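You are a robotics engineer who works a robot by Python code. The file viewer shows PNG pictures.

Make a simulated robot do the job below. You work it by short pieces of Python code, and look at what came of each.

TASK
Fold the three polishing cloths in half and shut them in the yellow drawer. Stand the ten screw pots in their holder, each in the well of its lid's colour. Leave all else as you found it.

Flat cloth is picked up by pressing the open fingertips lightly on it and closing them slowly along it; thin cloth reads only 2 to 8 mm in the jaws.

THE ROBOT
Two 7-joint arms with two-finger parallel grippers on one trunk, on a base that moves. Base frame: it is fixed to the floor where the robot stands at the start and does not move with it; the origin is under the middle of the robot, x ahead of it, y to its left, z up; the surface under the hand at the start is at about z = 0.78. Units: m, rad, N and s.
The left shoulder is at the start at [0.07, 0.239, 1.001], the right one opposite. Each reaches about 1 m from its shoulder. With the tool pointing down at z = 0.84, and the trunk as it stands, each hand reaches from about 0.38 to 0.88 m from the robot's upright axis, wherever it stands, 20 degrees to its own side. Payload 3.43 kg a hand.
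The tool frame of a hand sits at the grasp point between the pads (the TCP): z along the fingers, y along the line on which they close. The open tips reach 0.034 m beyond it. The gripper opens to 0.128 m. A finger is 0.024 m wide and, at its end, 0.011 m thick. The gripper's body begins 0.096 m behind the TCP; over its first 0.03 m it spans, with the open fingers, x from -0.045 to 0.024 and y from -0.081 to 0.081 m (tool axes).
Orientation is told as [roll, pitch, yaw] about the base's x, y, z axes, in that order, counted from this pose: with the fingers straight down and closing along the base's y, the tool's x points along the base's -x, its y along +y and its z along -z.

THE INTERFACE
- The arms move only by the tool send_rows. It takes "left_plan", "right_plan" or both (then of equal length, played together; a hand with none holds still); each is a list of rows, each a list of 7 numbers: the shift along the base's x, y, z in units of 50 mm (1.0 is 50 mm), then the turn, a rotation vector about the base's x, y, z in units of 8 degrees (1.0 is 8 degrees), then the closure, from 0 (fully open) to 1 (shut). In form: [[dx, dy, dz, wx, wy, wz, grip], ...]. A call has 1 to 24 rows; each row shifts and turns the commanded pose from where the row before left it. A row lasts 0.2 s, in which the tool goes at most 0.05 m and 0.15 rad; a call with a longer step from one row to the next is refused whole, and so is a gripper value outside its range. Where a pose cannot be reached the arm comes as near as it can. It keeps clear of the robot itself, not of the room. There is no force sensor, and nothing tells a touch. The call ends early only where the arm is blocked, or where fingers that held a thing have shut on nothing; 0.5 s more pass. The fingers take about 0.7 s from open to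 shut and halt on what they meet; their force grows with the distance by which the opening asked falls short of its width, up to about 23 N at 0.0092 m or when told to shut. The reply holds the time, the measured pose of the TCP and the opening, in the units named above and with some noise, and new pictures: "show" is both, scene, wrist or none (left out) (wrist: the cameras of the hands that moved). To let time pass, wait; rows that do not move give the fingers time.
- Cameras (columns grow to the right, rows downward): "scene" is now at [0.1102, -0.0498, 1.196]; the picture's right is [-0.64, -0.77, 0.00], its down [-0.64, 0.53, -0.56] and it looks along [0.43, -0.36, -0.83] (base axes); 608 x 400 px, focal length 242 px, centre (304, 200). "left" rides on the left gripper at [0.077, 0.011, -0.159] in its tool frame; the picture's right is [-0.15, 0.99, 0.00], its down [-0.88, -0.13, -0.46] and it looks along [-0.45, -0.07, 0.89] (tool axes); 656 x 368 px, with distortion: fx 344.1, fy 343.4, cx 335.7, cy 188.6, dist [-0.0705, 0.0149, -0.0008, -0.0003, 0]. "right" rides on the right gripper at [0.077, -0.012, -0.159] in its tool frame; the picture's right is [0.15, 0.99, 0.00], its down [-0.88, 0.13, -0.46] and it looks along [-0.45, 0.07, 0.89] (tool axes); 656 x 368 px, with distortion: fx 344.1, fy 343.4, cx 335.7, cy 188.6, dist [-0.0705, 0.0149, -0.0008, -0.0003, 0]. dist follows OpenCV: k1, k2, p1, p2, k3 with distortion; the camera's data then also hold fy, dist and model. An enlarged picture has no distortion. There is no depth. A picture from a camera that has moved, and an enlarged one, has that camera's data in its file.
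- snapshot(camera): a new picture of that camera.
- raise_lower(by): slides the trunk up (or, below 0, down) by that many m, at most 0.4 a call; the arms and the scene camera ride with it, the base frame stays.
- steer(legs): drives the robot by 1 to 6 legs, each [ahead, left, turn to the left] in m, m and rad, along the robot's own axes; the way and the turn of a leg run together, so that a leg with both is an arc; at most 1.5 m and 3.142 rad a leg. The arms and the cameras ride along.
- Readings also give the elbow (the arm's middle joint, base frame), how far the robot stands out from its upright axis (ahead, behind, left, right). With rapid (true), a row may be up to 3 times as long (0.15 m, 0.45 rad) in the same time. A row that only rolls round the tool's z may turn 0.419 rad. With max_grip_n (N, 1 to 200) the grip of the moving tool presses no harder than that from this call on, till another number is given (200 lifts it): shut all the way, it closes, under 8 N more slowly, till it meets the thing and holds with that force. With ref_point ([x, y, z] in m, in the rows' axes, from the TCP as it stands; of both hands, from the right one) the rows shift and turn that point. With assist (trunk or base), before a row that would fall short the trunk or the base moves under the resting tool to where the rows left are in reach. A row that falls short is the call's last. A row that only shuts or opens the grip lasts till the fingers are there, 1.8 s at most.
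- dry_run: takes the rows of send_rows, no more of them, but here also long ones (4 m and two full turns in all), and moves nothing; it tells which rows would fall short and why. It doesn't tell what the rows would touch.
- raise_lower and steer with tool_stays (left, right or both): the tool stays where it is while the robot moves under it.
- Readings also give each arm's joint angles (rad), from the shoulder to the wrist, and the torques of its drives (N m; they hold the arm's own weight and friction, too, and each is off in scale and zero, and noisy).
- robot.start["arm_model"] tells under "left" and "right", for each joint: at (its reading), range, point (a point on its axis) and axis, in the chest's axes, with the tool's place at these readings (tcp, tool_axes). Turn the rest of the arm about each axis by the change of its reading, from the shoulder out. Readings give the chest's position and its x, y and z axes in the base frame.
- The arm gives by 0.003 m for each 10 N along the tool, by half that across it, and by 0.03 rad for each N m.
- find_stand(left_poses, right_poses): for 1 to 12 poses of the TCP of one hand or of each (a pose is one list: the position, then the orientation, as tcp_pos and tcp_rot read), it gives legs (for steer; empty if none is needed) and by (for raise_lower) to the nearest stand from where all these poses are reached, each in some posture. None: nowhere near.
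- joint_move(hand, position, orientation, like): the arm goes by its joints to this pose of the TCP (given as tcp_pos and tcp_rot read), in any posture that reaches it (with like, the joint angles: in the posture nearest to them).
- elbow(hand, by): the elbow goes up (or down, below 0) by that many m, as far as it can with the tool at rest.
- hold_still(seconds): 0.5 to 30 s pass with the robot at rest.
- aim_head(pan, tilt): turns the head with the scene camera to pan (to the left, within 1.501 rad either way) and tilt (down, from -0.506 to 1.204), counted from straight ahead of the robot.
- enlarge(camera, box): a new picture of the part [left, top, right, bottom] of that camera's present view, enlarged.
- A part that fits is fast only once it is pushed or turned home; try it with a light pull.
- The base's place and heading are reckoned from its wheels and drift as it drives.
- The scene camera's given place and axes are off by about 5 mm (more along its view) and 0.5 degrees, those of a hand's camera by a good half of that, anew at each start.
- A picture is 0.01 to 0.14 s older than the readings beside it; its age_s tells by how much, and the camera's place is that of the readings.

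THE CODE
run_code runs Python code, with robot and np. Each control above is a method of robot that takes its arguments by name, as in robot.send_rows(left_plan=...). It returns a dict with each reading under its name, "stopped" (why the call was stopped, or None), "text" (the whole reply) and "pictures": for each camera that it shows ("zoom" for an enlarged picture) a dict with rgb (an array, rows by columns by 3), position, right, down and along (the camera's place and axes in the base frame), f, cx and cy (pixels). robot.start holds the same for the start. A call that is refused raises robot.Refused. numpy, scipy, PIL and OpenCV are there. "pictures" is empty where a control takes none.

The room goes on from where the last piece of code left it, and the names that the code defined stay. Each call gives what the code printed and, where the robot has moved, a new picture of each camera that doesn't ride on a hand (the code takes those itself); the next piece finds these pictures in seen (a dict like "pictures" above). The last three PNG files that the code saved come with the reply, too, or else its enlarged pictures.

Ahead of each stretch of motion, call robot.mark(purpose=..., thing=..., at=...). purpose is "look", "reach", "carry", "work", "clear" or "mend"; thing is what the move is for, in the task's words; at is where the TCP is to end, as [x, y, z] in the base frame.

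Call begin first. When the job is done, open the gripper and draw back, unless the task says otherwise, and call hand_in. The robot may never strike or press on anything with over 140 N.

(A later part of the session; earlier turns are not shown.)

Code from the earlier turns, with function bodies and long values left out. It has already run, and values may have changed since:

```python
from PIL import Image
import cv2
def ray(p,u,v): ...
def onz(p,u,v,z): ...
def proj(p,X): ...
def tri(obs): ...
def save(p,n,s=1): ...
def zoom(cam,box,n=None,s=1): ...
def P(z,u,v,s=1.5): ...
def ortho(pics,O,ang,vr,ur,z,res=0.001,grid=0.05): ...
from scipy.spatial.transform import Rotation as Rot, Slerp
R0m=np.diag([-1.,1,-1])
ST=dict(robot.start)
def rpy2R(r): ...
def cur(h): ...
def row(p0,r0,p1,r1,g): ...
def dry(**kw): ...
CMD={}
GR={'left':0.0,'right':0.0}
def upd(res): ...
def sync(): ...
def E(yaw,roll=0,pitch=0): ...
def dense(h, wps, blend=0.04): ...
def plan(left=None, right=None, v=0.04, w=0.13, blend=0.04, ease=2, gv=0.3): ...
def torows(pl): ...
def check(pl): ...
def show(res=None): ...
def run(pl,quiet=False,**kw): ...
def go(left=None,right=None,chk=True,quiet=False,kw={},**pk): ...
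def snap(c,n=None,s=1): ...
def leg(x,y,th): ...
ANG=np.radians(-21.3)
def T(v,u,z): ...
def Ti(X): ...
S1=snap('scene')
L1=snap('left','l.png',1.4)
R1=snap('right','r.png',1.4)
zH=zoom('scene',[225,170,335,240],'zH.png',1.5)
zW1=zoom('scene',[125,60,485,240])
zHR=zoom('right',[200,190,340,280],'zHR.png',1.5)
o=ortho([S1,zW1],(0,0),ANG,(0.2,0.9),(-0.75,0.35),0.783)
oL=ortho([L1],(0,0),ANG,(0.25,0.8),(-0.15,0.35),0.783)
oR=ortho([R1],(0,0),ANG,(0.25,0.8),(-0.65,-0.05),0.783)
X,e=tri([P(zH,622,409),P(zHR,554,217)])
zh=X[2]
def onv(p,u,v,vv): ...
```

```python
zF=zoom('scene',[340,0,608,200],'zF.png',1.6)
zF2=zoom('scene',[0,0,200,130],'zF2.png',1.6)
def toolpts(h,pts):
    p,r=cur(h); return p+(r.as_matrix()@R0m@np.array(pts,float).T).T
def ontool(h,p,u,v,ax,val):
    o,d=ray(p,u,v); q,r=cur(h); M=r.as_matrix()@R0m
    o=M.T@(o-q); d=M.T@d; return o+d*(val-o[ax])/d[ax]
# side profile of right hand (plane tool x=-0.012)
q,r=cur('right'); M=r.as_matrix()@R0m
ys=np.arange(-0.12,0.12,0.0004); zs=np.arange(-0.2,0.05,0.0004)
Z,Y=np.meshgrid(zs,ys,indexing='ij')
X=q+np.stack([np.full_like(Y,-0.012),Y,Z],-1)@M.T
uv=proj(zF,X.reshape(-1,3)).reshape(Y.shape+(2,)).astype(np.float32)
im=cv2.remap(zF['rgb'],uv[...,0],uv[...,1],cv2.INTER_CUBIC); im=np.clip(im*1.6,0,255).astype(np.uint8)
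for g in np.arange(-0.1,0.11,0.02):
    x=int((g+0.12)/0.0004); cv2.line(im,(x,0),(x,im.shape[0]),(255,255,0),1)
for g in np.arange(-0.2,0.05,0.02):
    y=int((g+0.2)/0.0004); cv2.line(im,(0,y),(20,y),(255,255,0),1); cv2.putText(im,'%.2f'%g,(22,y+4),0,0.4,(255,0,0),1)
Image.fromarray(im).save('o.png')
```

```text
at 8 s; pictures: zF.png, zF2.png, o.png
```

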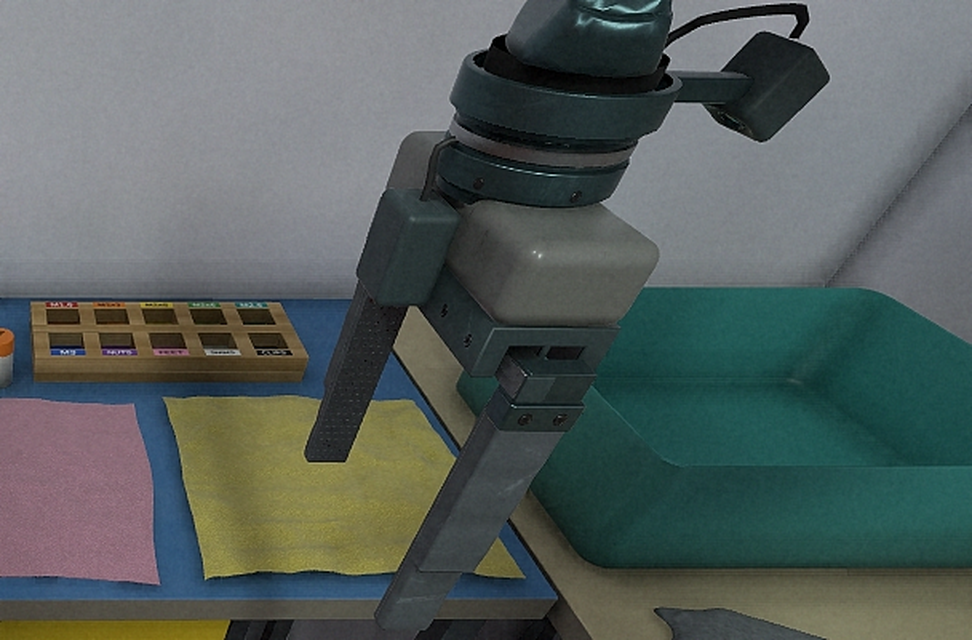

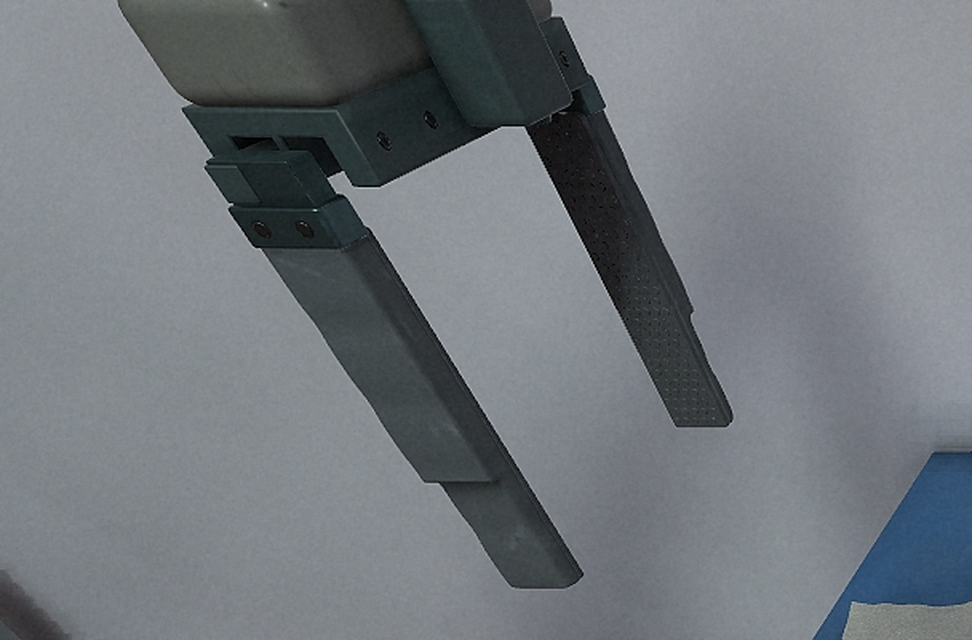

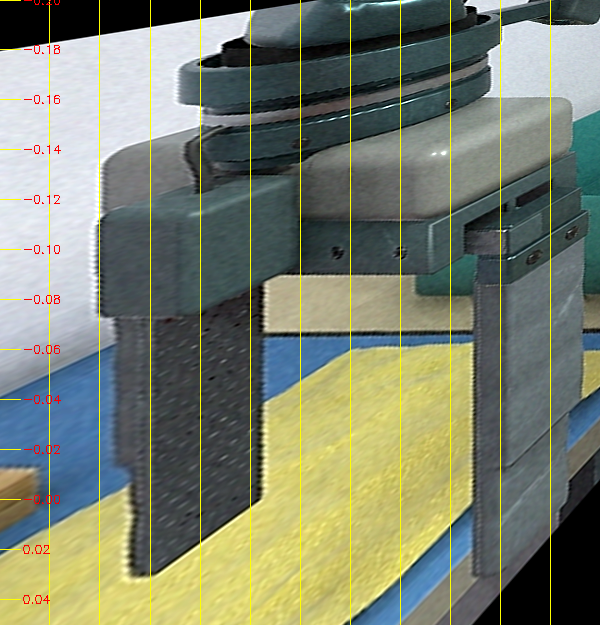

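```python
def ET(yaw,tv=0,tu=0): return Rot.from_euler('z',ANG)*Rot.from_euler('y',-np.radians(tv))*Rot.from_euler('x',np.radians(tu))*Rot.from_euler('z',np.radians(yaw))
def G(w): return 1-w/0.128
def tz(r): return r.apply([0,0,-1.])
BAR=T(0.3025,-0.088,0.689); rH=ET(90.6,15)
gH=BAR-0.016*tz(rH)
robot.mark(purpose='reach',thing='yellow drawer',at=list(gH))
pl=plan(right=[(gH-0.17*tz(rH)+T(-0.01,-0.02,0),rH,G(0.028)),(gH-0.05*tz(rH),rH,G(0.028))],v=[0.045,0.03],blend=0.08)
print(len(pl['right']),check(pl))
print(dry(right=[(gH-0.17*tz(rH),rH),(gH,rH),(BAR+T(-0.1,0,0.016),ET(90.6)),(BAR+T(-0.2,0,0.016),ET(90.6)),(BAR+T(-0.25,0,0.016),ET(90.6)),(BAR+T(-0.28,0,0.016),ET(90.6))])['text'])
run(pl)
R2=snap('right','r.png',1.4)
print(proj(R2,[BAR,BAR+T(0,-0.064,0),toolpts('right',[[0,0,0.016+0.05]])[0]])*1.4)
```

```text
11 every row is in reach
every row is in reach
left tcp [0.444  0.0409 0.9906] rpy [   0.    -0.3 -111.1] err mm [ 1.   0.4 -1.1] w 0.128 q [2.014, 0.855, -1.641, 1.52, 1.852, -1.843, -0.878] tau [21.85, -4.48, 8.86, -0.95, -0.07, -0.12, 0.08]
right tcp [ 0.2346 -0.1852  0.7524] rpy [-14.8   0.1  69.2] err mm [ 0.6  0.5 -0.4] w 0.0276 q [1.993, 0.003, -2.061, 1.963, 1.536, -1.058, 0.356] tau [21.67, 2.02, 6.0, -2.75, -0.53, -0.14, 0.09]
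t 10.5 base [-0.2625, -0.0752, -0.367] chest [-0.2588, -0.0745, 1.0002]
[[470.8471 195.0769]
 [493.6267  56.6623]
 [470.4715 196.0839]]
at 11 s; pictures: scene, r.png
```

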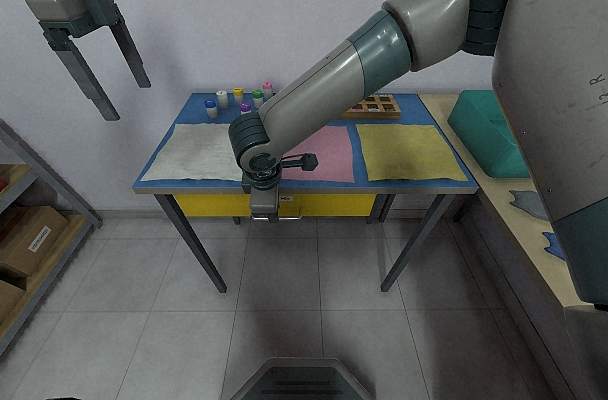

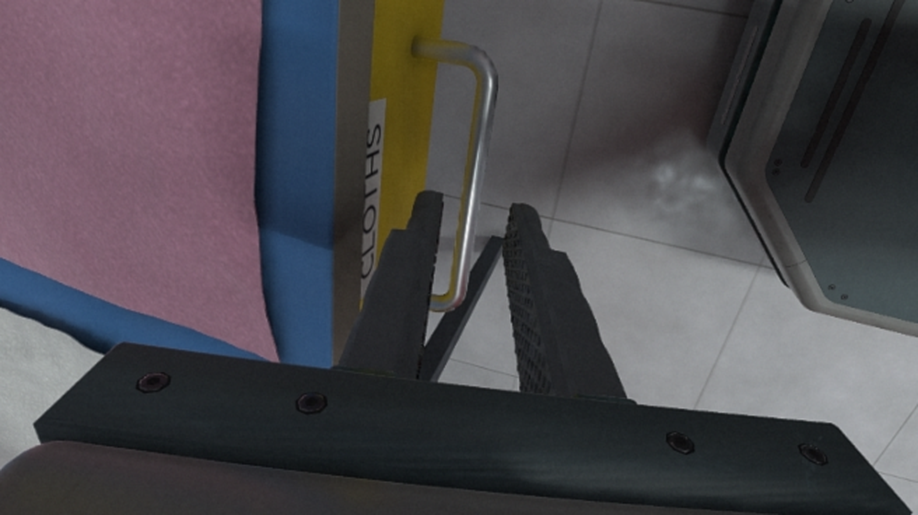

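```python
go(right=[(gH,rH,G(0.028))],v=0.025,quiet=True)
def grip(left=None,right=None,n=1,**kw):
    pl={}
    for h,g in(('left',left),('right',right)):
        if g is not None: pl[h]=[(CMD[h][0],CMD[h][1],GR[h]+(g-GR[h])*(i+1)/n) for i in range(n)]
    return run(pl,quiet=True,**kw)
grip(right=1.0); show()
robot.mark(purpose='work',thing='yellow drawer',at=list(BAR+T(-0.18,-0.002,0.016)))
def hp(d,tv):
    r=ET(90.6,tv); return (BAR+T(-d,-0.011*d,0)-0.016*tz(r),r,1.0)
go(right=[hp(0.03,15),hp(0.18,0)],v=0.025)
R3=snap('right','r.png',1.4)
```

```text
left tcp [0.4441 0.0411 0.9906] rpy [   0.    -0.3 -111. ] err mm [ 1.1  0.6 -1.1] w 0.128 q [2.014, 0.855, -1.641, 1.52, 1.854, -1.843, -0.878] tau [21.44, -4.64, 8.89, -0.77, -0.1, -0.13, 0.1]
right tcp [ 0.2477 -0.1903  0.7042] rpy [-14.9   0.3  69.8] err mm [ 1.7  0.1 -0.3] w 0.0098 q [1.904, -0.016, -2.119, 1.913, 1.443, -1.031, 0.36] tau [22.22, 1.37, 5.47, -0.99, 0.36, 0.14, 0.48]
t 12.2 base [-0.2624, -0.0752, -0.367] chest [-0.2586, -0.0745, 1.0002]
left tcp [0.4443 0.0406 0.9905] rpy [  -0.1   -0.3 -111.1] err mm [ 1.3  0.1 -1.2] w 0.128 q [2.016, 0.855, -1.641, 1.52, 1.854, -1.845, -0.878] tau [20.82, -4.63, 8.67, -1.09, -0.11, -0.07, 0.06]
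right tcp [ 0.0866 -0.1311  0.706 ] rpy [-0.9  0.6 70. ] err mm [ 5.2 -2.8  1. ] w 0.0098 q [1.892, -0.072, -2.005, 2.192, 1.571, -1.037, 0.607] tau [14.77, -2.21, 8.18, 3.59, 1.91, 3.09, 0.46]
t 14.5 base [-0.2625, -0.0752, -0.367] chest [-0.2582, -0.075, 0.9991]
at 15 s; pictures: scene, r.png
```

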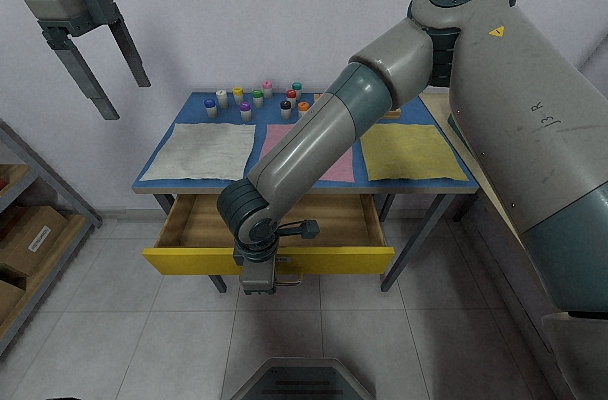

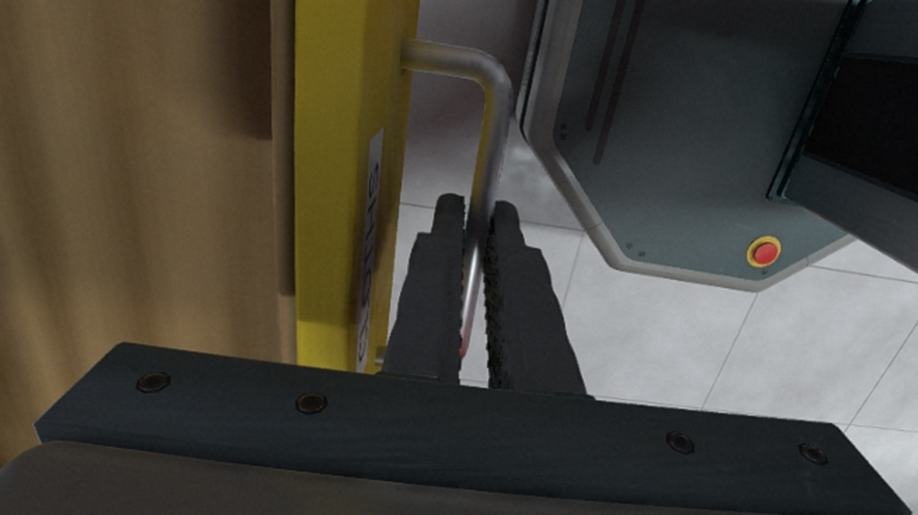

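```python
robot.mark(purpose='work',thing='yellow drawer',at=list(hp(0.28,0)[0]))
for d in (0.20,0.22,0.24,0.26,0.28):
    res=go(right=[hp(d,0)],v=0.02,ease=1,quiet=True)
    e=Ti(cur('right')[0]-CMD['right'][0]); print(d,np.round(e*1000,1),ST['right_joint torques'],ST['right_grip_width'],ST['time_s'])
    if e[0]>0.0095 or res['stopped']: break
R3=snap('right','r.png',1.4)
```

```text
0.2 [ 5.9 -0.9  1.1] [14.78, -2.5, 8.33, 3.11, 1.77, 3.26, 0.39] 0.0098 15.4
0.22 [ 5.9 -1.   1.1] [13.67, -2.05, 7.99, 2.61, 1.57, 3.38, 0.36] 0.0098 16.2
0.24 [ 5.5 -1.2  1.1] [13.0, -2.35, 8.91, 2.29, 1.24, 3.51, 0.35] 0.0098 17.0
0.26 [ 5.6 -1.4  1.1] [12.75, -1.93, 8.85, 2.69, 1.17, 3.57, 0.35] 0.0098 17.8
0.28 [ 5.2 -1.6  1.1] [11.99, -1.6, 8.69, 1.92, 0.86, 3.67, 0.33] 0.0098 18.6
at 19 s; pictures: scene, r.png
```

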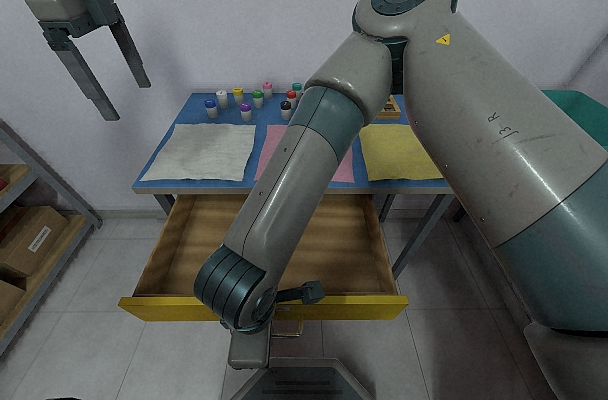

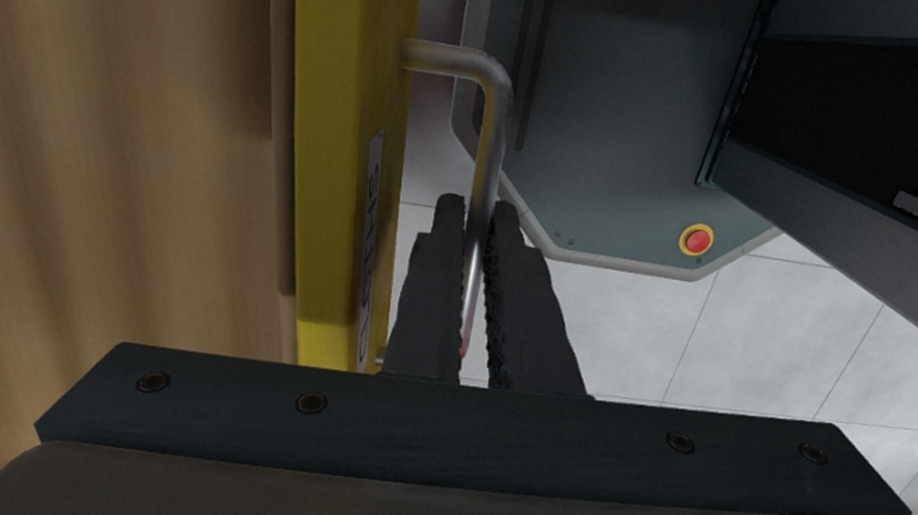

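```python
robot.mark(purpose='clear',thing='yellow drawer',at=list(CMD['right'][0]+[0,0,0.13]))
p=CMD['right'][0]+T(0.004,0,0)
pl={'right':[(p,CMD['right'][1],G(0.028)),(p,CMD['right'][1],G(0.028))]}
run(pl,quiet=True)
hl=T(0.472,-0.066,0.875); hr=T(0.466,-0.266,0.875)
pl_=CMD['left'][0]
pl=plan(left=[(pl_+T(0.005,-0.01,0),None,None),(T(0.44,0.05,0.95),ET(-91.3),G(0.06)),(hl,ET(-91.3),G(0.06))],
        right=[(p+[0,0,0.13],None,None),(T(0.27,-0.24,0.93),ET(88.7),G(0.06)),(hr,ET(88.7),G(0.06))],v=[0.035,0.045,0.04],blend=[0.03,0.1])
print(len(pl['left']),check(pl))
robot.mark(purpose='reach',thing='pink polishing cloth',at=list(hl-[0,0,0.06]))
if check(pl).startswith('every'):
    run(pl)
    L=snap('left','l.png',1.4); R=snap('right','r.png',1.4)
    oL=ortho([L],(0,0),ANG,(0.28,0.68),(-0.35,0.02),0.785,res=0.0007,grid=0.05)
    oR=ortho([R],(0,0),ANG,(0.28,0.68),(-0.35,0.02),0.785,res=0.0007,grid=0.05)
    Image.fromarray(np.hstack([oL,oR])).save('o2.png')
```

```text
17 every row is in reach
left tcp [ 0.4166 -0.233   0.8745] rpy [  -0.2   -0.1 -112.7] err mm [ 0.8 -0.1 -0.5] w 0.0616 q [1.806, 0.353, -1.665, 1.335, 1.789, -1.609, -0.623] tau [27.54, 1.05, 8.92, -0.78, -0.1, -0.09, 0.06]
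right tcp [ 0.3375 -0.4168  0.8746] rpy [-0.2 -0.2 67.7] err mm [-0.   0.3 -0.4] w 0.059 q [1.876, 0.377, -1.777, 1.389, 1.861, -1.527, -0.569] tau [26.44, -2.29, 7.23, -3.01, -0.19, -0.04, 0.04]
t 24.0 base [-0.2625, -0.0752, -0.367] chest [-0.2588, -0.0764, 0.9994]
at 24 s; pictures: scene, l.png, r.png, o2.png
```

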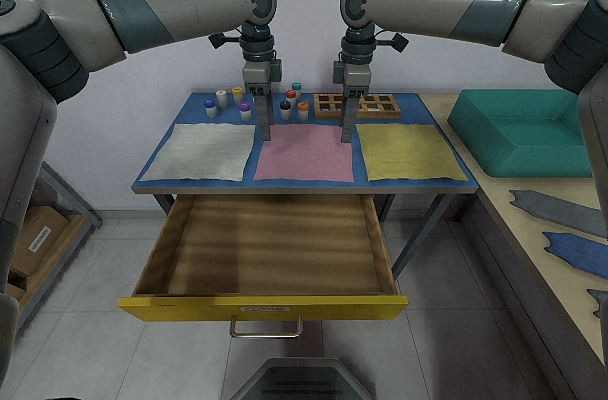

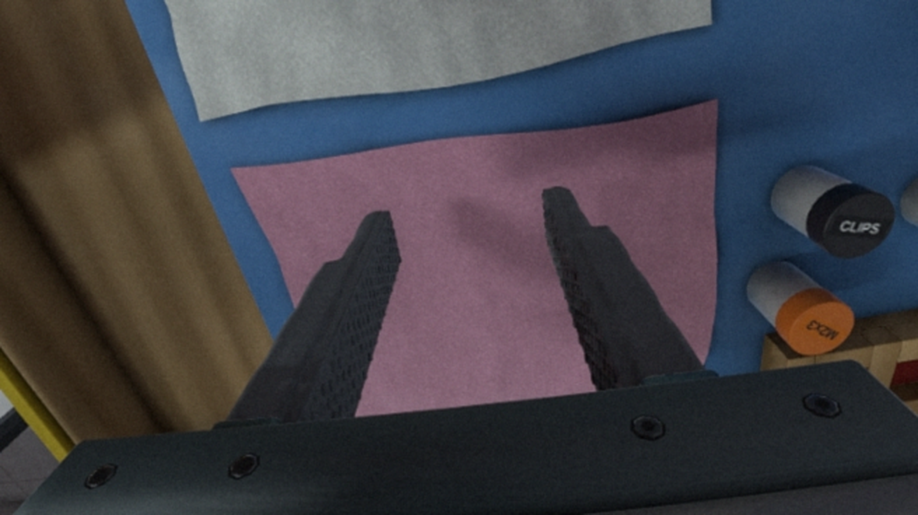

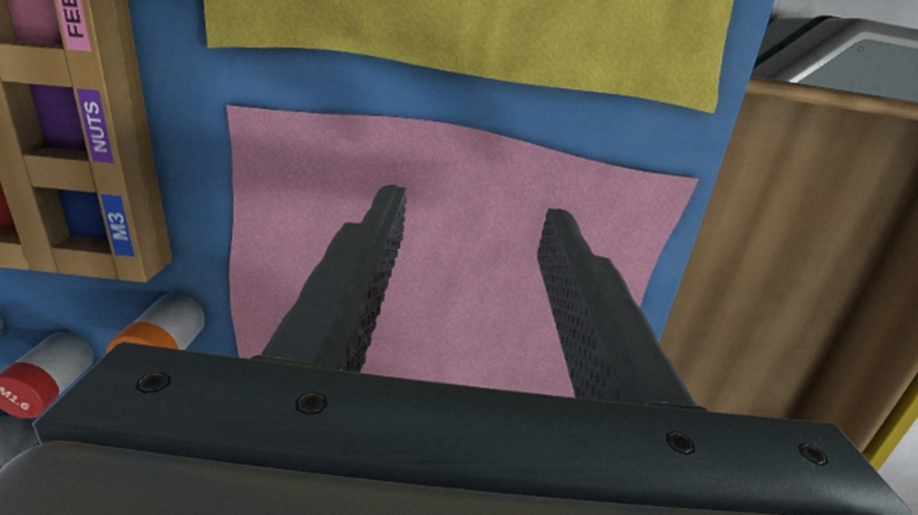

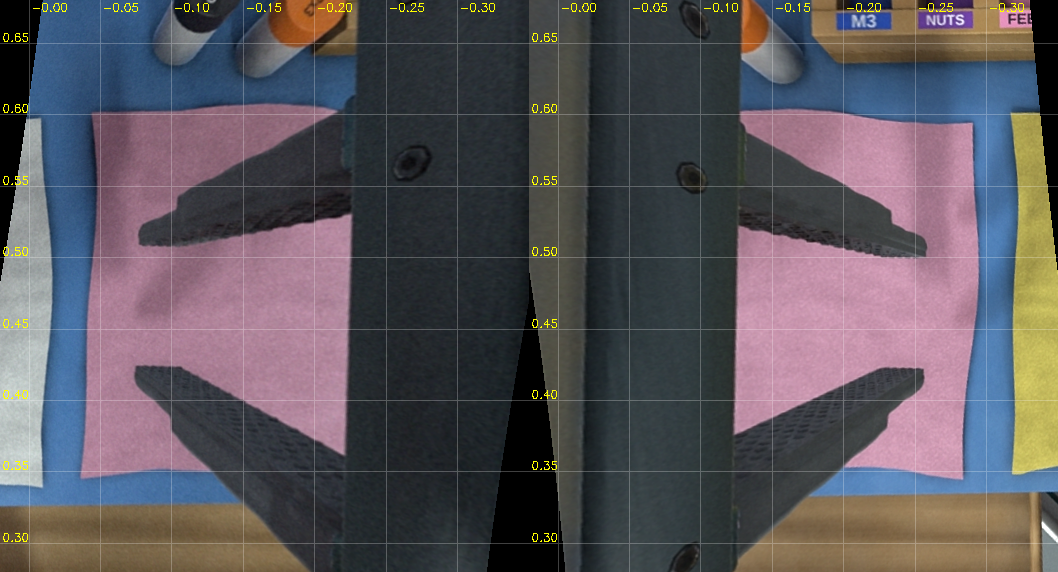

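```python
zDl=zoom('scene',[105,180,315,320],'zDl.png',1.5)
zDr=zoom('scene',[300,180,430,320],'zDr.png',1.5)
print(zDr['rgb'].shape, Ti(zDl['position']), Ti(R['position']), Ti(L['position']))
```

```text
(400, 608, 3) [-0.0817 -0.1646  1.2043] [ 0.4755 -0.3431  1.0333] [0.4855 0.0109 1.0341]
at 24 s; pictures: zDl.png, zDr.png
```

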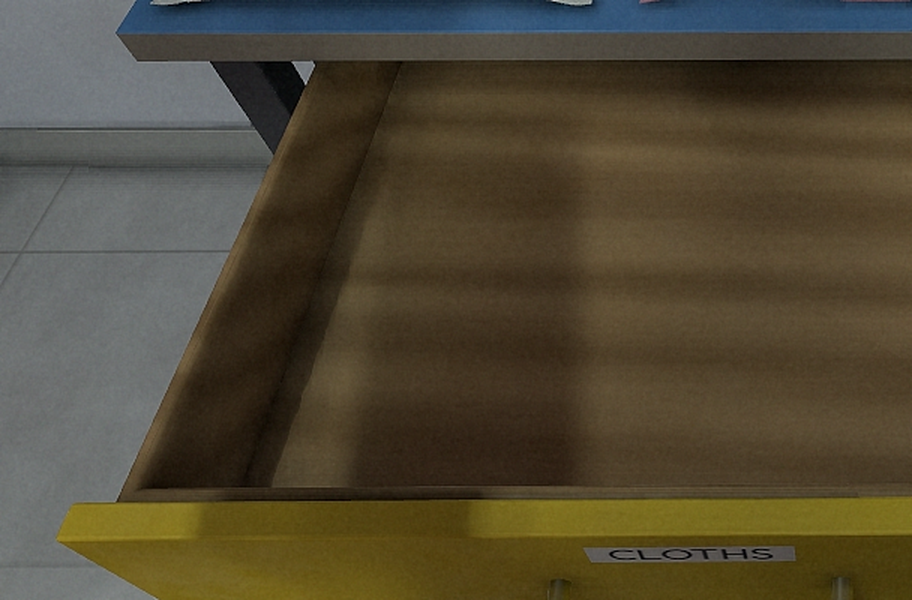

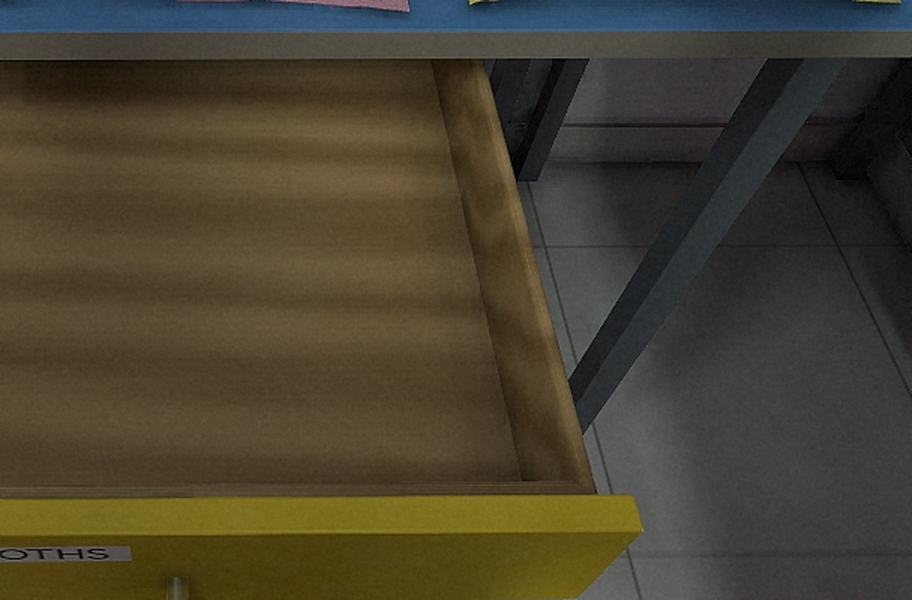

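```python
def onu(p,u,v,uu):
    o,d=ray(p,u,v); o=Ti(o); d=Ti(d); return o+d*(uu-o[1])/d[1]
print('right wall inner top from R',Ti(onz(*P(R,744,95,1.4),0.735)),Ti(onz(*P(R,900,115,1.4),0.735)))
for z in (0.73,0.74,0.75):
    print(z,'inner top corners',Ti(onz(*P(zDl,137,488),z)),Ti(onz(*P(zDr,579,481),z)))
for z in (0.655,0.66,0.665,0.67,0.675):
    print(z,'floor lines',Ti(onz(*P(zDl,245,487),z)),Ti(onz(*P(zDl,402,63),z)),Ti(onz(*P(zDr,521,480),z)),Ti(onz(*P(zDr,431,60),z)))
print('front top',Ti(onz(*P(zDl,58,541),0.75)),Ti(onz(*P(zDr,643,531),0.75)))
```

```text
right wall inner top from R [ 0.3076 -0.3258  0.735 ] [ 0.2022 -0.33    0.735 ]
0.73 inner top corners [0.0883 0.1635 0.73  ] [ 0.0936 -0.3388  0.73  ]
0.74 inner top corners [0.0847 0.1566 0.74  ] [ 0.09   -0.3351  0.74  ]
0.75 inner top corners [0.0811 0.1497 0.75  ] [ 0.0863 -0.3315  0.75  ]
0.655 floor lines [0.1159 0.1589 0.655 ] [0.4171 0.165  0.655 ] [ 0.1218 -0.3359  0.655 ] [ 0.4222 -0.332   0.655 ]
0.66 floor lines [0.1141 0.156  0.66  ] [0.4126 0.162  0.66  ] [ 0.1199 -0.3343  0.66  ] [ 0.4176 -0.3305  0.66  ]
0.665 floor lines [0.1123 0.153  0.665 ] [0.4081 0.159  0.665 ] [ 0.1181 -0.3327  0.665 ] [ 0.413  -0.3289  0.665 ]
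0.67 floor lines [0.1105 0.1501 0.67  ] [0.4035 0.156  0.67  ] [ 0.1162 -0.3312  0.67  ] [ 0.4085 -0.3274  0.67  ]
0.675 floor lines [0.1088 0.1471 0.675 ] [0.399 0.153 0.675] [ 0.1144 -0.3296  0.675 ] [ 0.4039 -0.3259  0.675 ]
front top [0.059  0.1727 0.75  ] [ 0.0653 -0.3535  0.75  ]
at 24 s; pictures: none, as the robot has not moved
```

```python
gl=(0.4735,-0.066); gr=(0.469,-0.268)
robot.mark(purpose='reach',thing='pink polishing cloth',at=list(T(*gl,0.816)))
go(left=[(T(*gl,0.824),)],right=[(T(*gr,0.824),)],v=0.02,quiet=True)
def rd():
    print('z cmd %.4f %.4f'%(CMD['left'][0][2],CMD['right'][0][2]),'err',[np.round(Ti(cur(h)[0]-CMD[h][0])*1000,1) for h in('left','right')],ST['left_joint torques'][:4],ST['right_joint torques'][:4],ST['left_grip_width'],ST['right_grip_width'])
rd()
for z in (0.821,0.8185,0.816):
    go(left=[(T(*gl,z),)],right=[(T(*gr,z),)],v=0.02,ease=1,quiet=True,chk=False); rd()
L=snap('left','l.png',1.4); R=snap('right','r.png',1.4)
zz=zoom('scene',[240,110,370,195],'z.png',1.5)
```

```text
z cmd 0.8240 0.8240 err [array([ 0.6, -0.3, -0.4]), array([-0. ,  0.3, -0.2])] [27.23, 0.38, 9.2, -0.53] [27.09, -1.73, 7.39, -3.03] 0.0616 0.059
z cmd 0.8210 0.8210 err [array([ 0.6, -0.5, -0.8]), array([ 0.1,  0.3, -0.3])] [27.32, 1.17, 9.07, -0.41] [26.95, -0.66, 7.44, -2.21] 0.0616 0.059
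z cmd 0.8185 0.8185 err [array([ 0.6,  0.4, -0.4]), array([0. , 0.4, 0.1])] [27.36, 1.31, 8.96, -0.25] [26.93, -1.07, 7.4, -2.03] 0.0616 0.059
z cmd 0.8160 0.8160 err [array([0.9, 0.5, 0. ]), array([-0. ,  0.3, -0.2])] [27.13, 0.27, 9.09, -0.77] [26.68, -1.59, 7.47, -2.66] 0.0588 0.0592
at 27 s; pictures: scene, l.png, r.png, z.png
```

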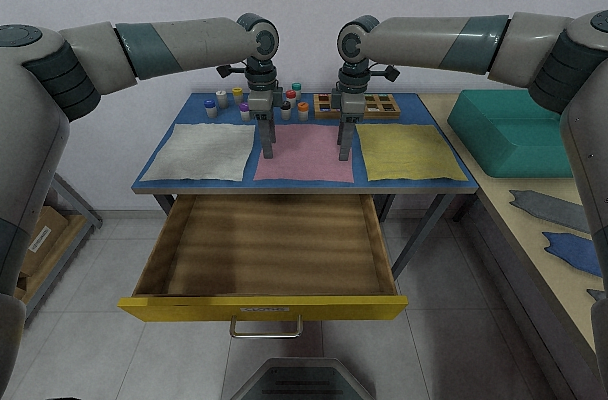

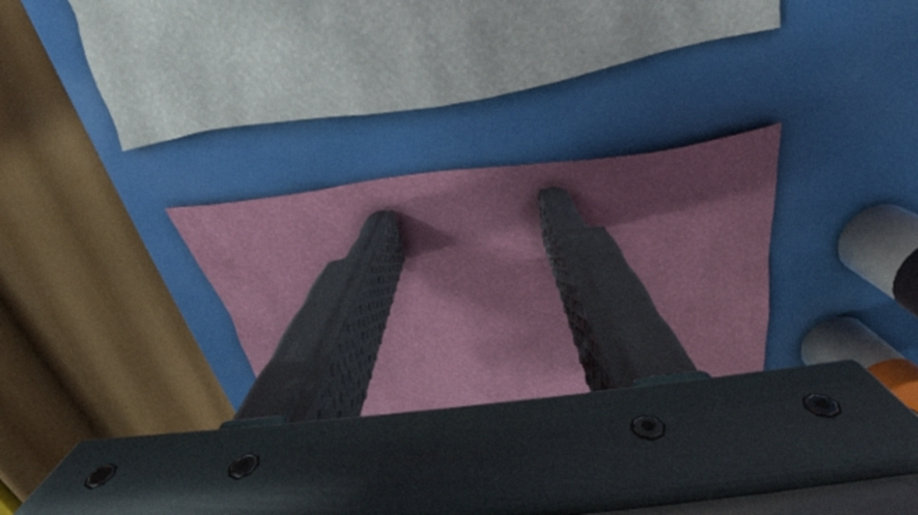

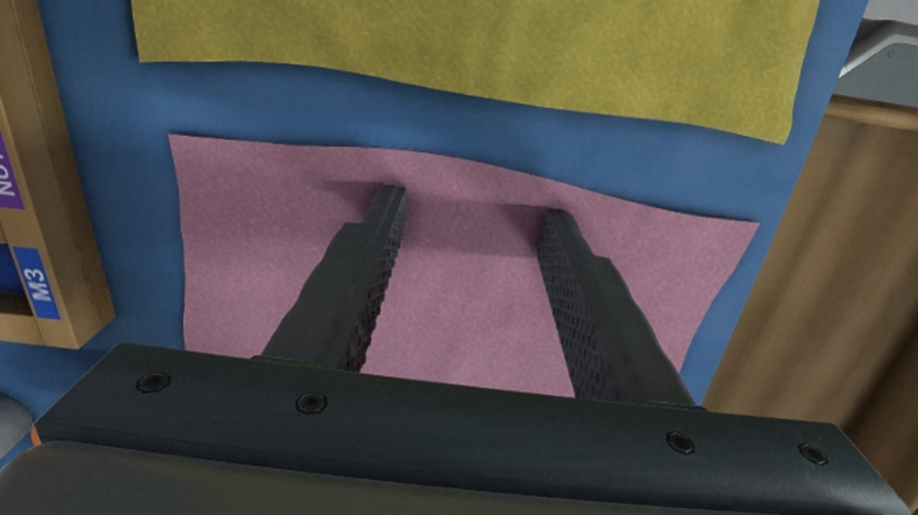

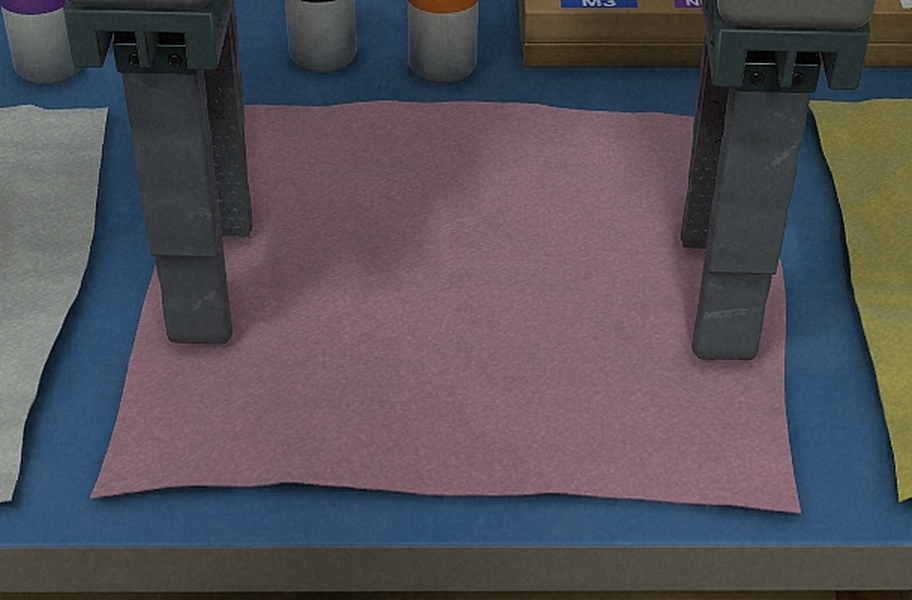

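```python
zl=zr=0.816
for i in range(3):
    el=cur('left')[0][2]-CMD['left'][0][2]; er=cur('right')[0][2]-CMD['right'][0][2]
    ml=ST['left_joint torques'][0]>25.0; mr=ST['right_joint torques'][0]>24.7
    if not(ml or mr): break
    zl-=0.002*ml; zr-=0.002*mr
    go(left=[(T(*gl,zl),)],right=[(T(*gr,zr),)],v=0.02,ease=1,quiet=True,chk=False); rd()
```

```text
z cmd 0.8140 0.8140 err [array([0.8, 0.4, 1.4]), array([-0.1,  0.2,  1.6])] [25.81, 0.96, 8.23, -0.19] [25.07, -1.86, 6.93, -2.48] 0.0588 0.0588
z cmd 0.8120 0.8120 err [array([0.6, 0.3, 3.2]), array([-0.1,  0.3,  3.5])] [22.05, 0.37, 6.54, 0.77] [23.56, -1.82, 5.48, -2.23] 0.0588 0.0588
at 28 s; pictures: scene
```

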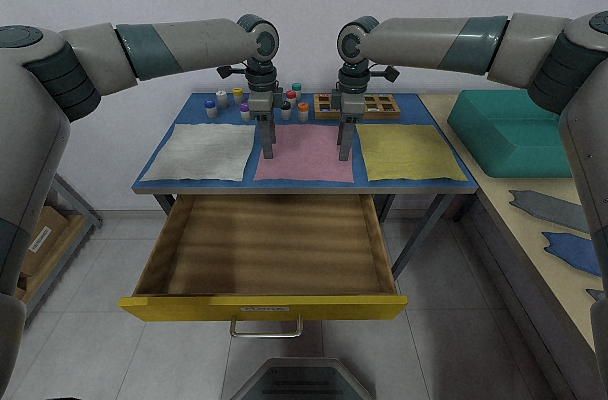

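```python
robot.mark(purpose='work',thing='pink polishing cloth',at=list(T(*gl,0.813)))
def pinch(gl,gr,z,w0=0.06):
    ws=list(np.linspace(w0,0.012,7)[1:])+[0.0]
    pl={h:[(T(*g,z),CMD[h][1],G(w)) for w in ws] for h,g in(('left',gl),('right',gr))}
    return run(pl,quiet=True)
res=pinch(gl,gr,0.813); rd(); print(ST['time_s'])
L=snap('left','l.png',1.4); R=snap('right','r.png',1.4)
zz=zoom('scene',[240,110,370,195],'z.png',1.5)
```

```text
z cmd 0.8130 0.8130 err [array([ 0.3, -1.1,  2.9]), array([-0. ,  0.8,  2.5])] [24.19, 1.76, 6.46, -0.58] [25.12, 0.01, 5.25, -2.64] 0.004 0.0082
35.8
at 36 s; pictures: scene, l.png, r.png, z.png
```

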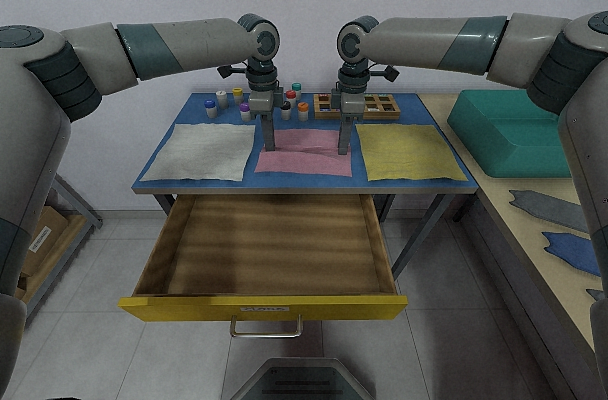

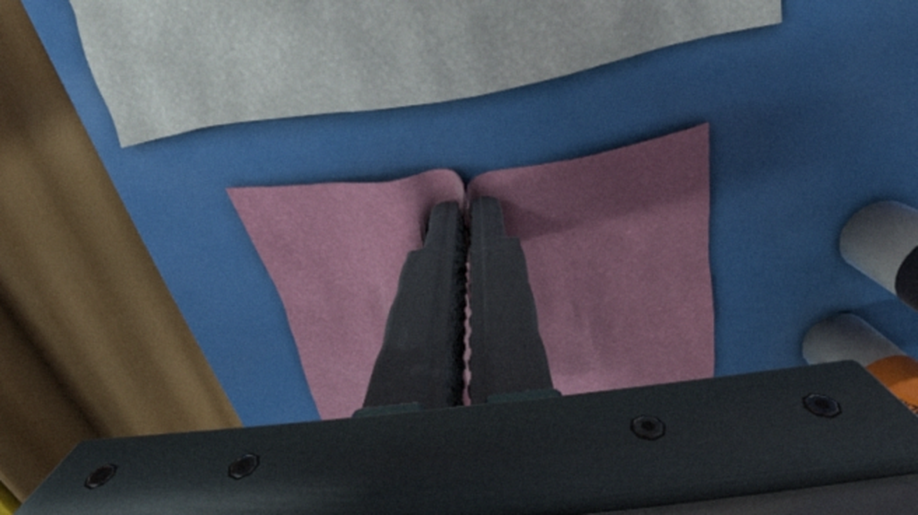

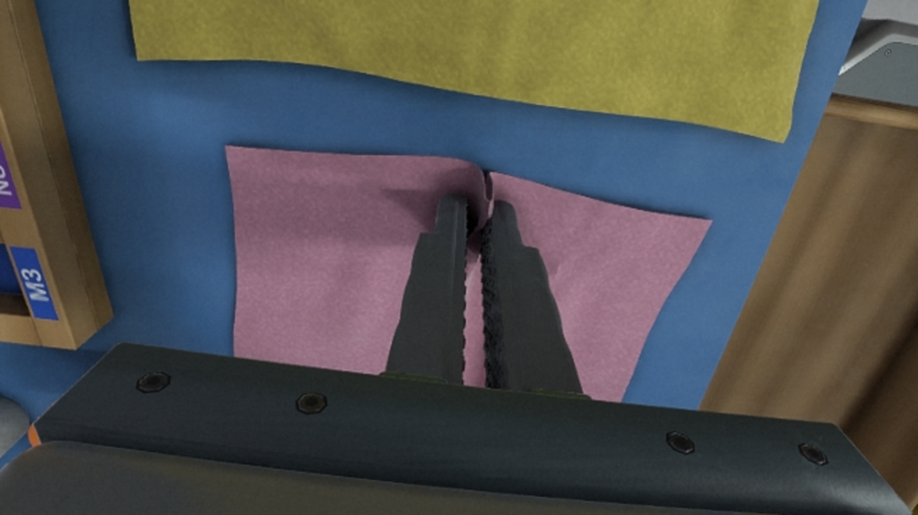

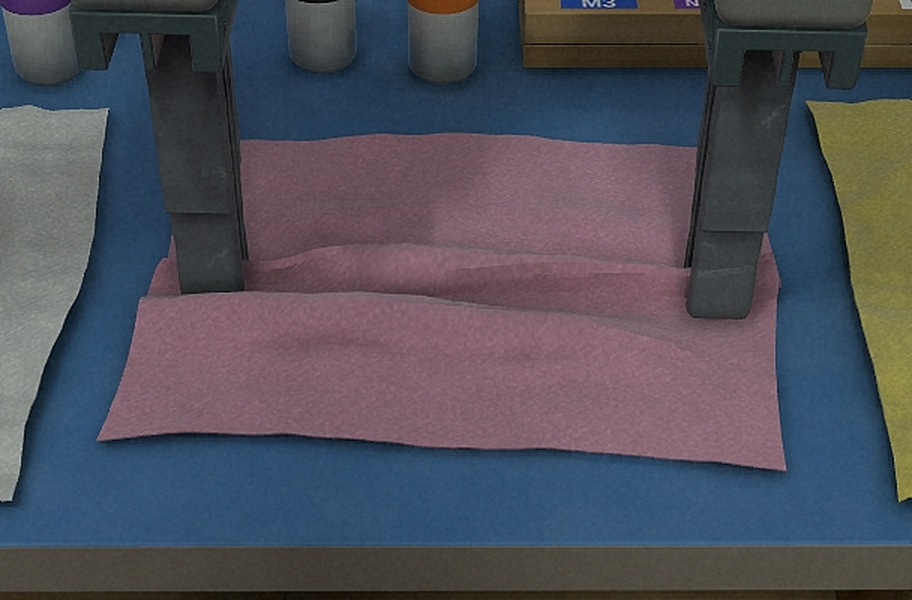

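```python
robot.mark(purpose='work',thing='pink polishing cloth',at=list(T(0.46,gl[1],0.94)))
go(left=[(T(0.462,gl[1]+0.001,0.94),)],right=[(T(0.46,gr[1]-0.001,0.94),)],v=0.02,quiet=True); rd()
L=snap('left','l.png',1.4); R=snap('right','r.png',1.4)
zz=zoom('scene',[230,85,380,185],'z.png',1.5)
```

```text
z cmd 0.9400 0.9400 err [array([ 0.5, -0.3, -0.3]), array([0.9, 0.3, 0.4])] [26.97, 2.03, 8.34, -1.18] [25.59, -1.28, 6.85, -3.32] 0.0032 0.008
at 39 s; pictures: scene, l.png, r.png, z.png
```

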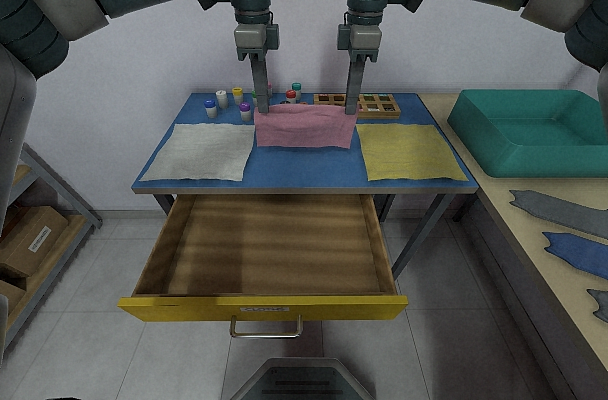

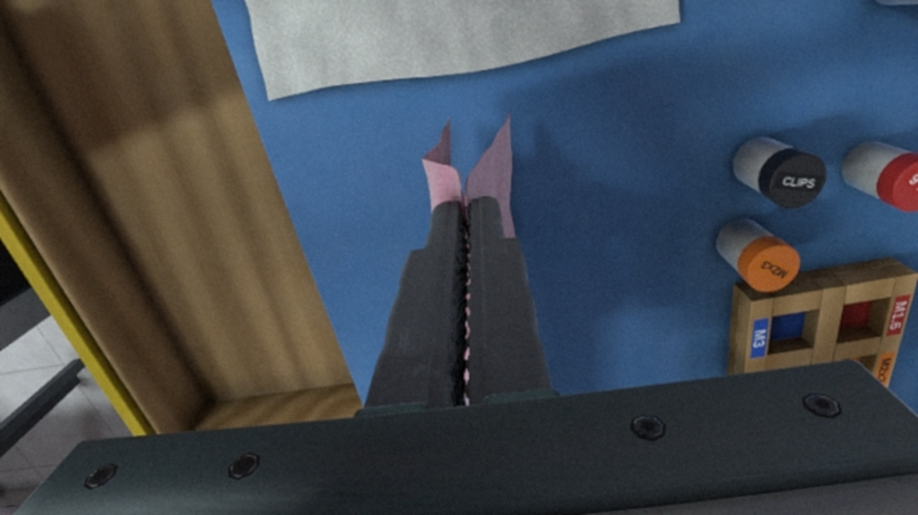

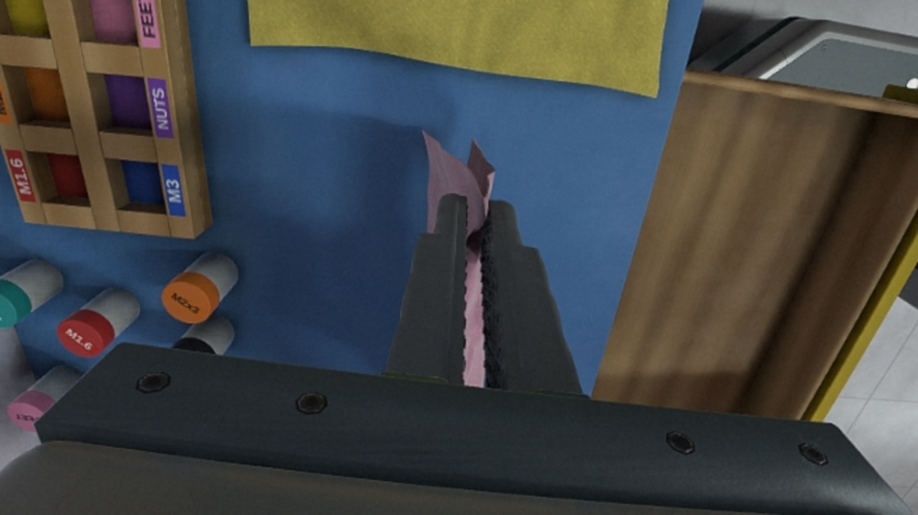

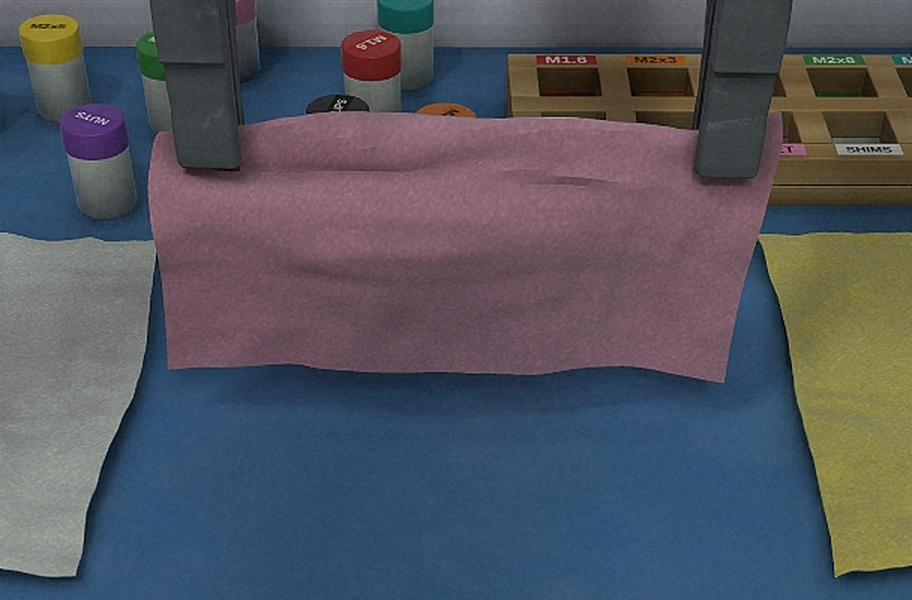

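```python
a,e=tri([P(zz,168,368),P(L,449,119,1.4)]); a=Ti(a); print('near left',a,e)
b,e=tri([P(zz,724,383),P(R,472,140,1.4)]); b=Ti(b); print('near right',b,e)
print('far left',onu(*P(L,510,114,1.4),a[1]),'far right',onu(*P(R,423,129,1.4),b[1]))
print('ridge top',onv(*P(zz,160,132),0.462),onv(*P(zz,775,113),0.46),onv(*P(zz,400,112),0.46))
print('tips',onv(*P(zz,210,170),0.449),onv(*P(zz,725,179),0.445))
```

```text
near left [ 0.4527 -0.0371  0.81  ] [0.001 0.001]
near right [ 0.4595 -0.2829  0.7991] [0.0042 0.0042]
far left [ 0.4877 -0.0371  0.8335] far right [ 0.4914 -0.2829  0.804 ]
ridge top [ 0.462  -0.0473  0.9162] [ 0.46   -0.2888  0.9257] [ 0.46   -0.1427  0.9257]
tips [ 0.449  -0.0675  0.9073] [ 0.445  -0.2703  0.9062]
at 39 s; pictures: none, as the robot has not moved
```

```python
def both(path,half,rot=None,g=None,skew=0.0):
    # path: list of (v,u_center,tip z)
    Lw=[(T(v+skew,u+half,z+0.034),None if rot is None else rot[0],g) for v,u,z in path]
    Rw=[(T(v-skew,u-half,z+0.034),None if rot is None else rot[1],g) for v,u,z in path]
    return dict(left=Lw,right=Rw)
uc=-0.095
path=[(0.29,-0.12,0.903),(0.275,uc,0.778),(0.235,uc,0.765),(0.19,uc,0.735),(0.155,uc,0.702),(0.13,uc,0.682)]
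pl=plan(**both(path,0.102,rot=(ET(-89.4),ET(90.6)),skew=-0.001),v=[0.035,0.03,0.02,0.02,0.02,0.015],blend=[0.04,0.02,0.02,0.02,0.02])
print(len(pl['left']),check(pl))
robot.mark(purpose='carry',thing='pink polishing cloth',at=list(pl['left'][-1][0]))
if check(pl).startswith('every'):
    run(pl)
    L=snap('left','l.png',1.4); R=snap('right','r.png',1.4)
    zz=zoom('scene',[170,185,380,320],'z.png',1.5)
```

```text
20 left hand would fall short: row 18, 19, 20 (row 18: joint 4 at its end (1 is at the shoulder); short by 0.009 m and 0.0 rad; the last pose is in reach with the trunk moved by 0.1 m; with assist the robot looks for a place from which the rows are in reach)
at 40 s; pictures: scene
```

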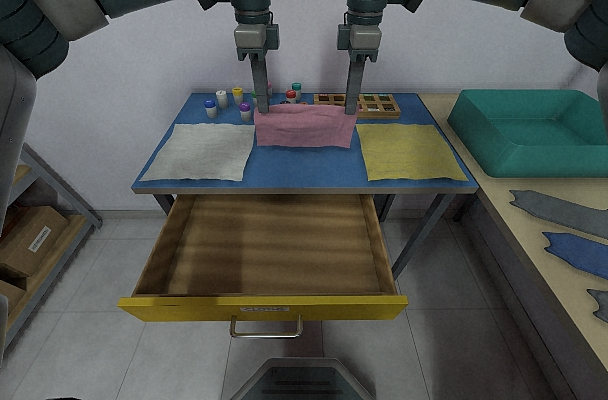

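```python
for uc in (-0.165,-0.18):
  for ve in (0.13,0.14):
    path=[(0.29,uc,0.903),(0.275,uc,0.778),(0.235,uc,0.765),(0.19,uc,0.735),(ve+0.025,uc,0.702),(ve,uc,0.682)]
    pl=plan(**both(path,0.102,rot=(ET(-89.4),ET(90.6)),skew=-0.001),v=[0.035,0.03,0.02,0.02,0.02,0.015],blend=[0.04,0.02,0.02,0.02,0.02])
    print(uc,ve,len(pl['left']),check(pl))
```

```text
-0.165 0.13 19 every row is in reach
-0.165 0.14 19 every row is in reach
-0.18 0.13 19 right hand would fall short: row 19 (row 19: joint 4 at its end (1 is at the shoulder); short by 0.006 m and 0.0 rad; the last pose is in reach with the trunk moved by 0.05 m; with assist the robot looks for a place from which the rows are in reach)
-0.18 0.14 19 every row is in reach
at 40 s; pictures: scene
```

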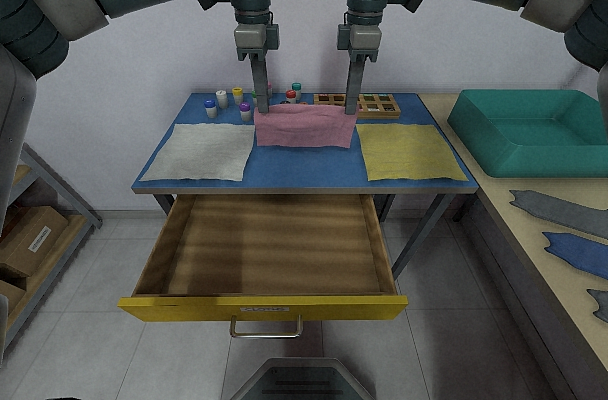

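```python
uc=-0.165; ve=0.132
path=[(0.29,uc,0.903),(0.275,uc,0.778),(0.235,uc,0.765),(0.19,uc,0.735),(ve+0.025,uc,0.702),(ve,uc,0.682)]
pl=plan(**both(path,0.102,rot=(ET(-89.4),ET(90.6)),skew=-0.001),v=[0.03,0.025,0.018,0.018,0.018,0.015],blend=[0.04,0.02,0.02,0.02,0.02])
print(len(pl['left']),check(pl))
robot.mark(purpose='carry',thing='pink polishing cloth',at=list(pl['left'][-1][0]))
if check(pl).startswith('every'):
    run(pl)
    L=snap('left','l.png',1.4); R=snap('right','r.png',1.4)
    zz=zoom('scene',[200,185,410,320],'z.png',1.5)
```

```text
22 every row is in reach
left tcp [ 0.0994 -0.1072  0.7158] rpy [  -0.1   -0.2 -110.7] err mm [ 0.2 -0.9 -0.2] w 0.0032 q [1.642, 0.483, -1.831, 2.505, 1.422, -1.384, 0.461] tau [18.78, 0.96, 6.45, 1.87, 0.11, -0.33, 0.06]
right tcp [ 0.0281 -0.2971  0.7159] rpy [ 0.  -0.1 69.5] err mm [ 1.2 -0.  -0.1] w 0.008 q [1.733, 0.469, -1.932, 2.508, 1.419, -1.285, 0.454] tau [18.61, -1.27, 5.39, 0.18, 0.01, -0.22, 0.06]
t 44.6 base [-0.2625, -0.0752, -0.367] chest [-0.2598, -0.0759, 1.0002]
at 45 s; pictures: scene, l.png, r.png, z.png
```

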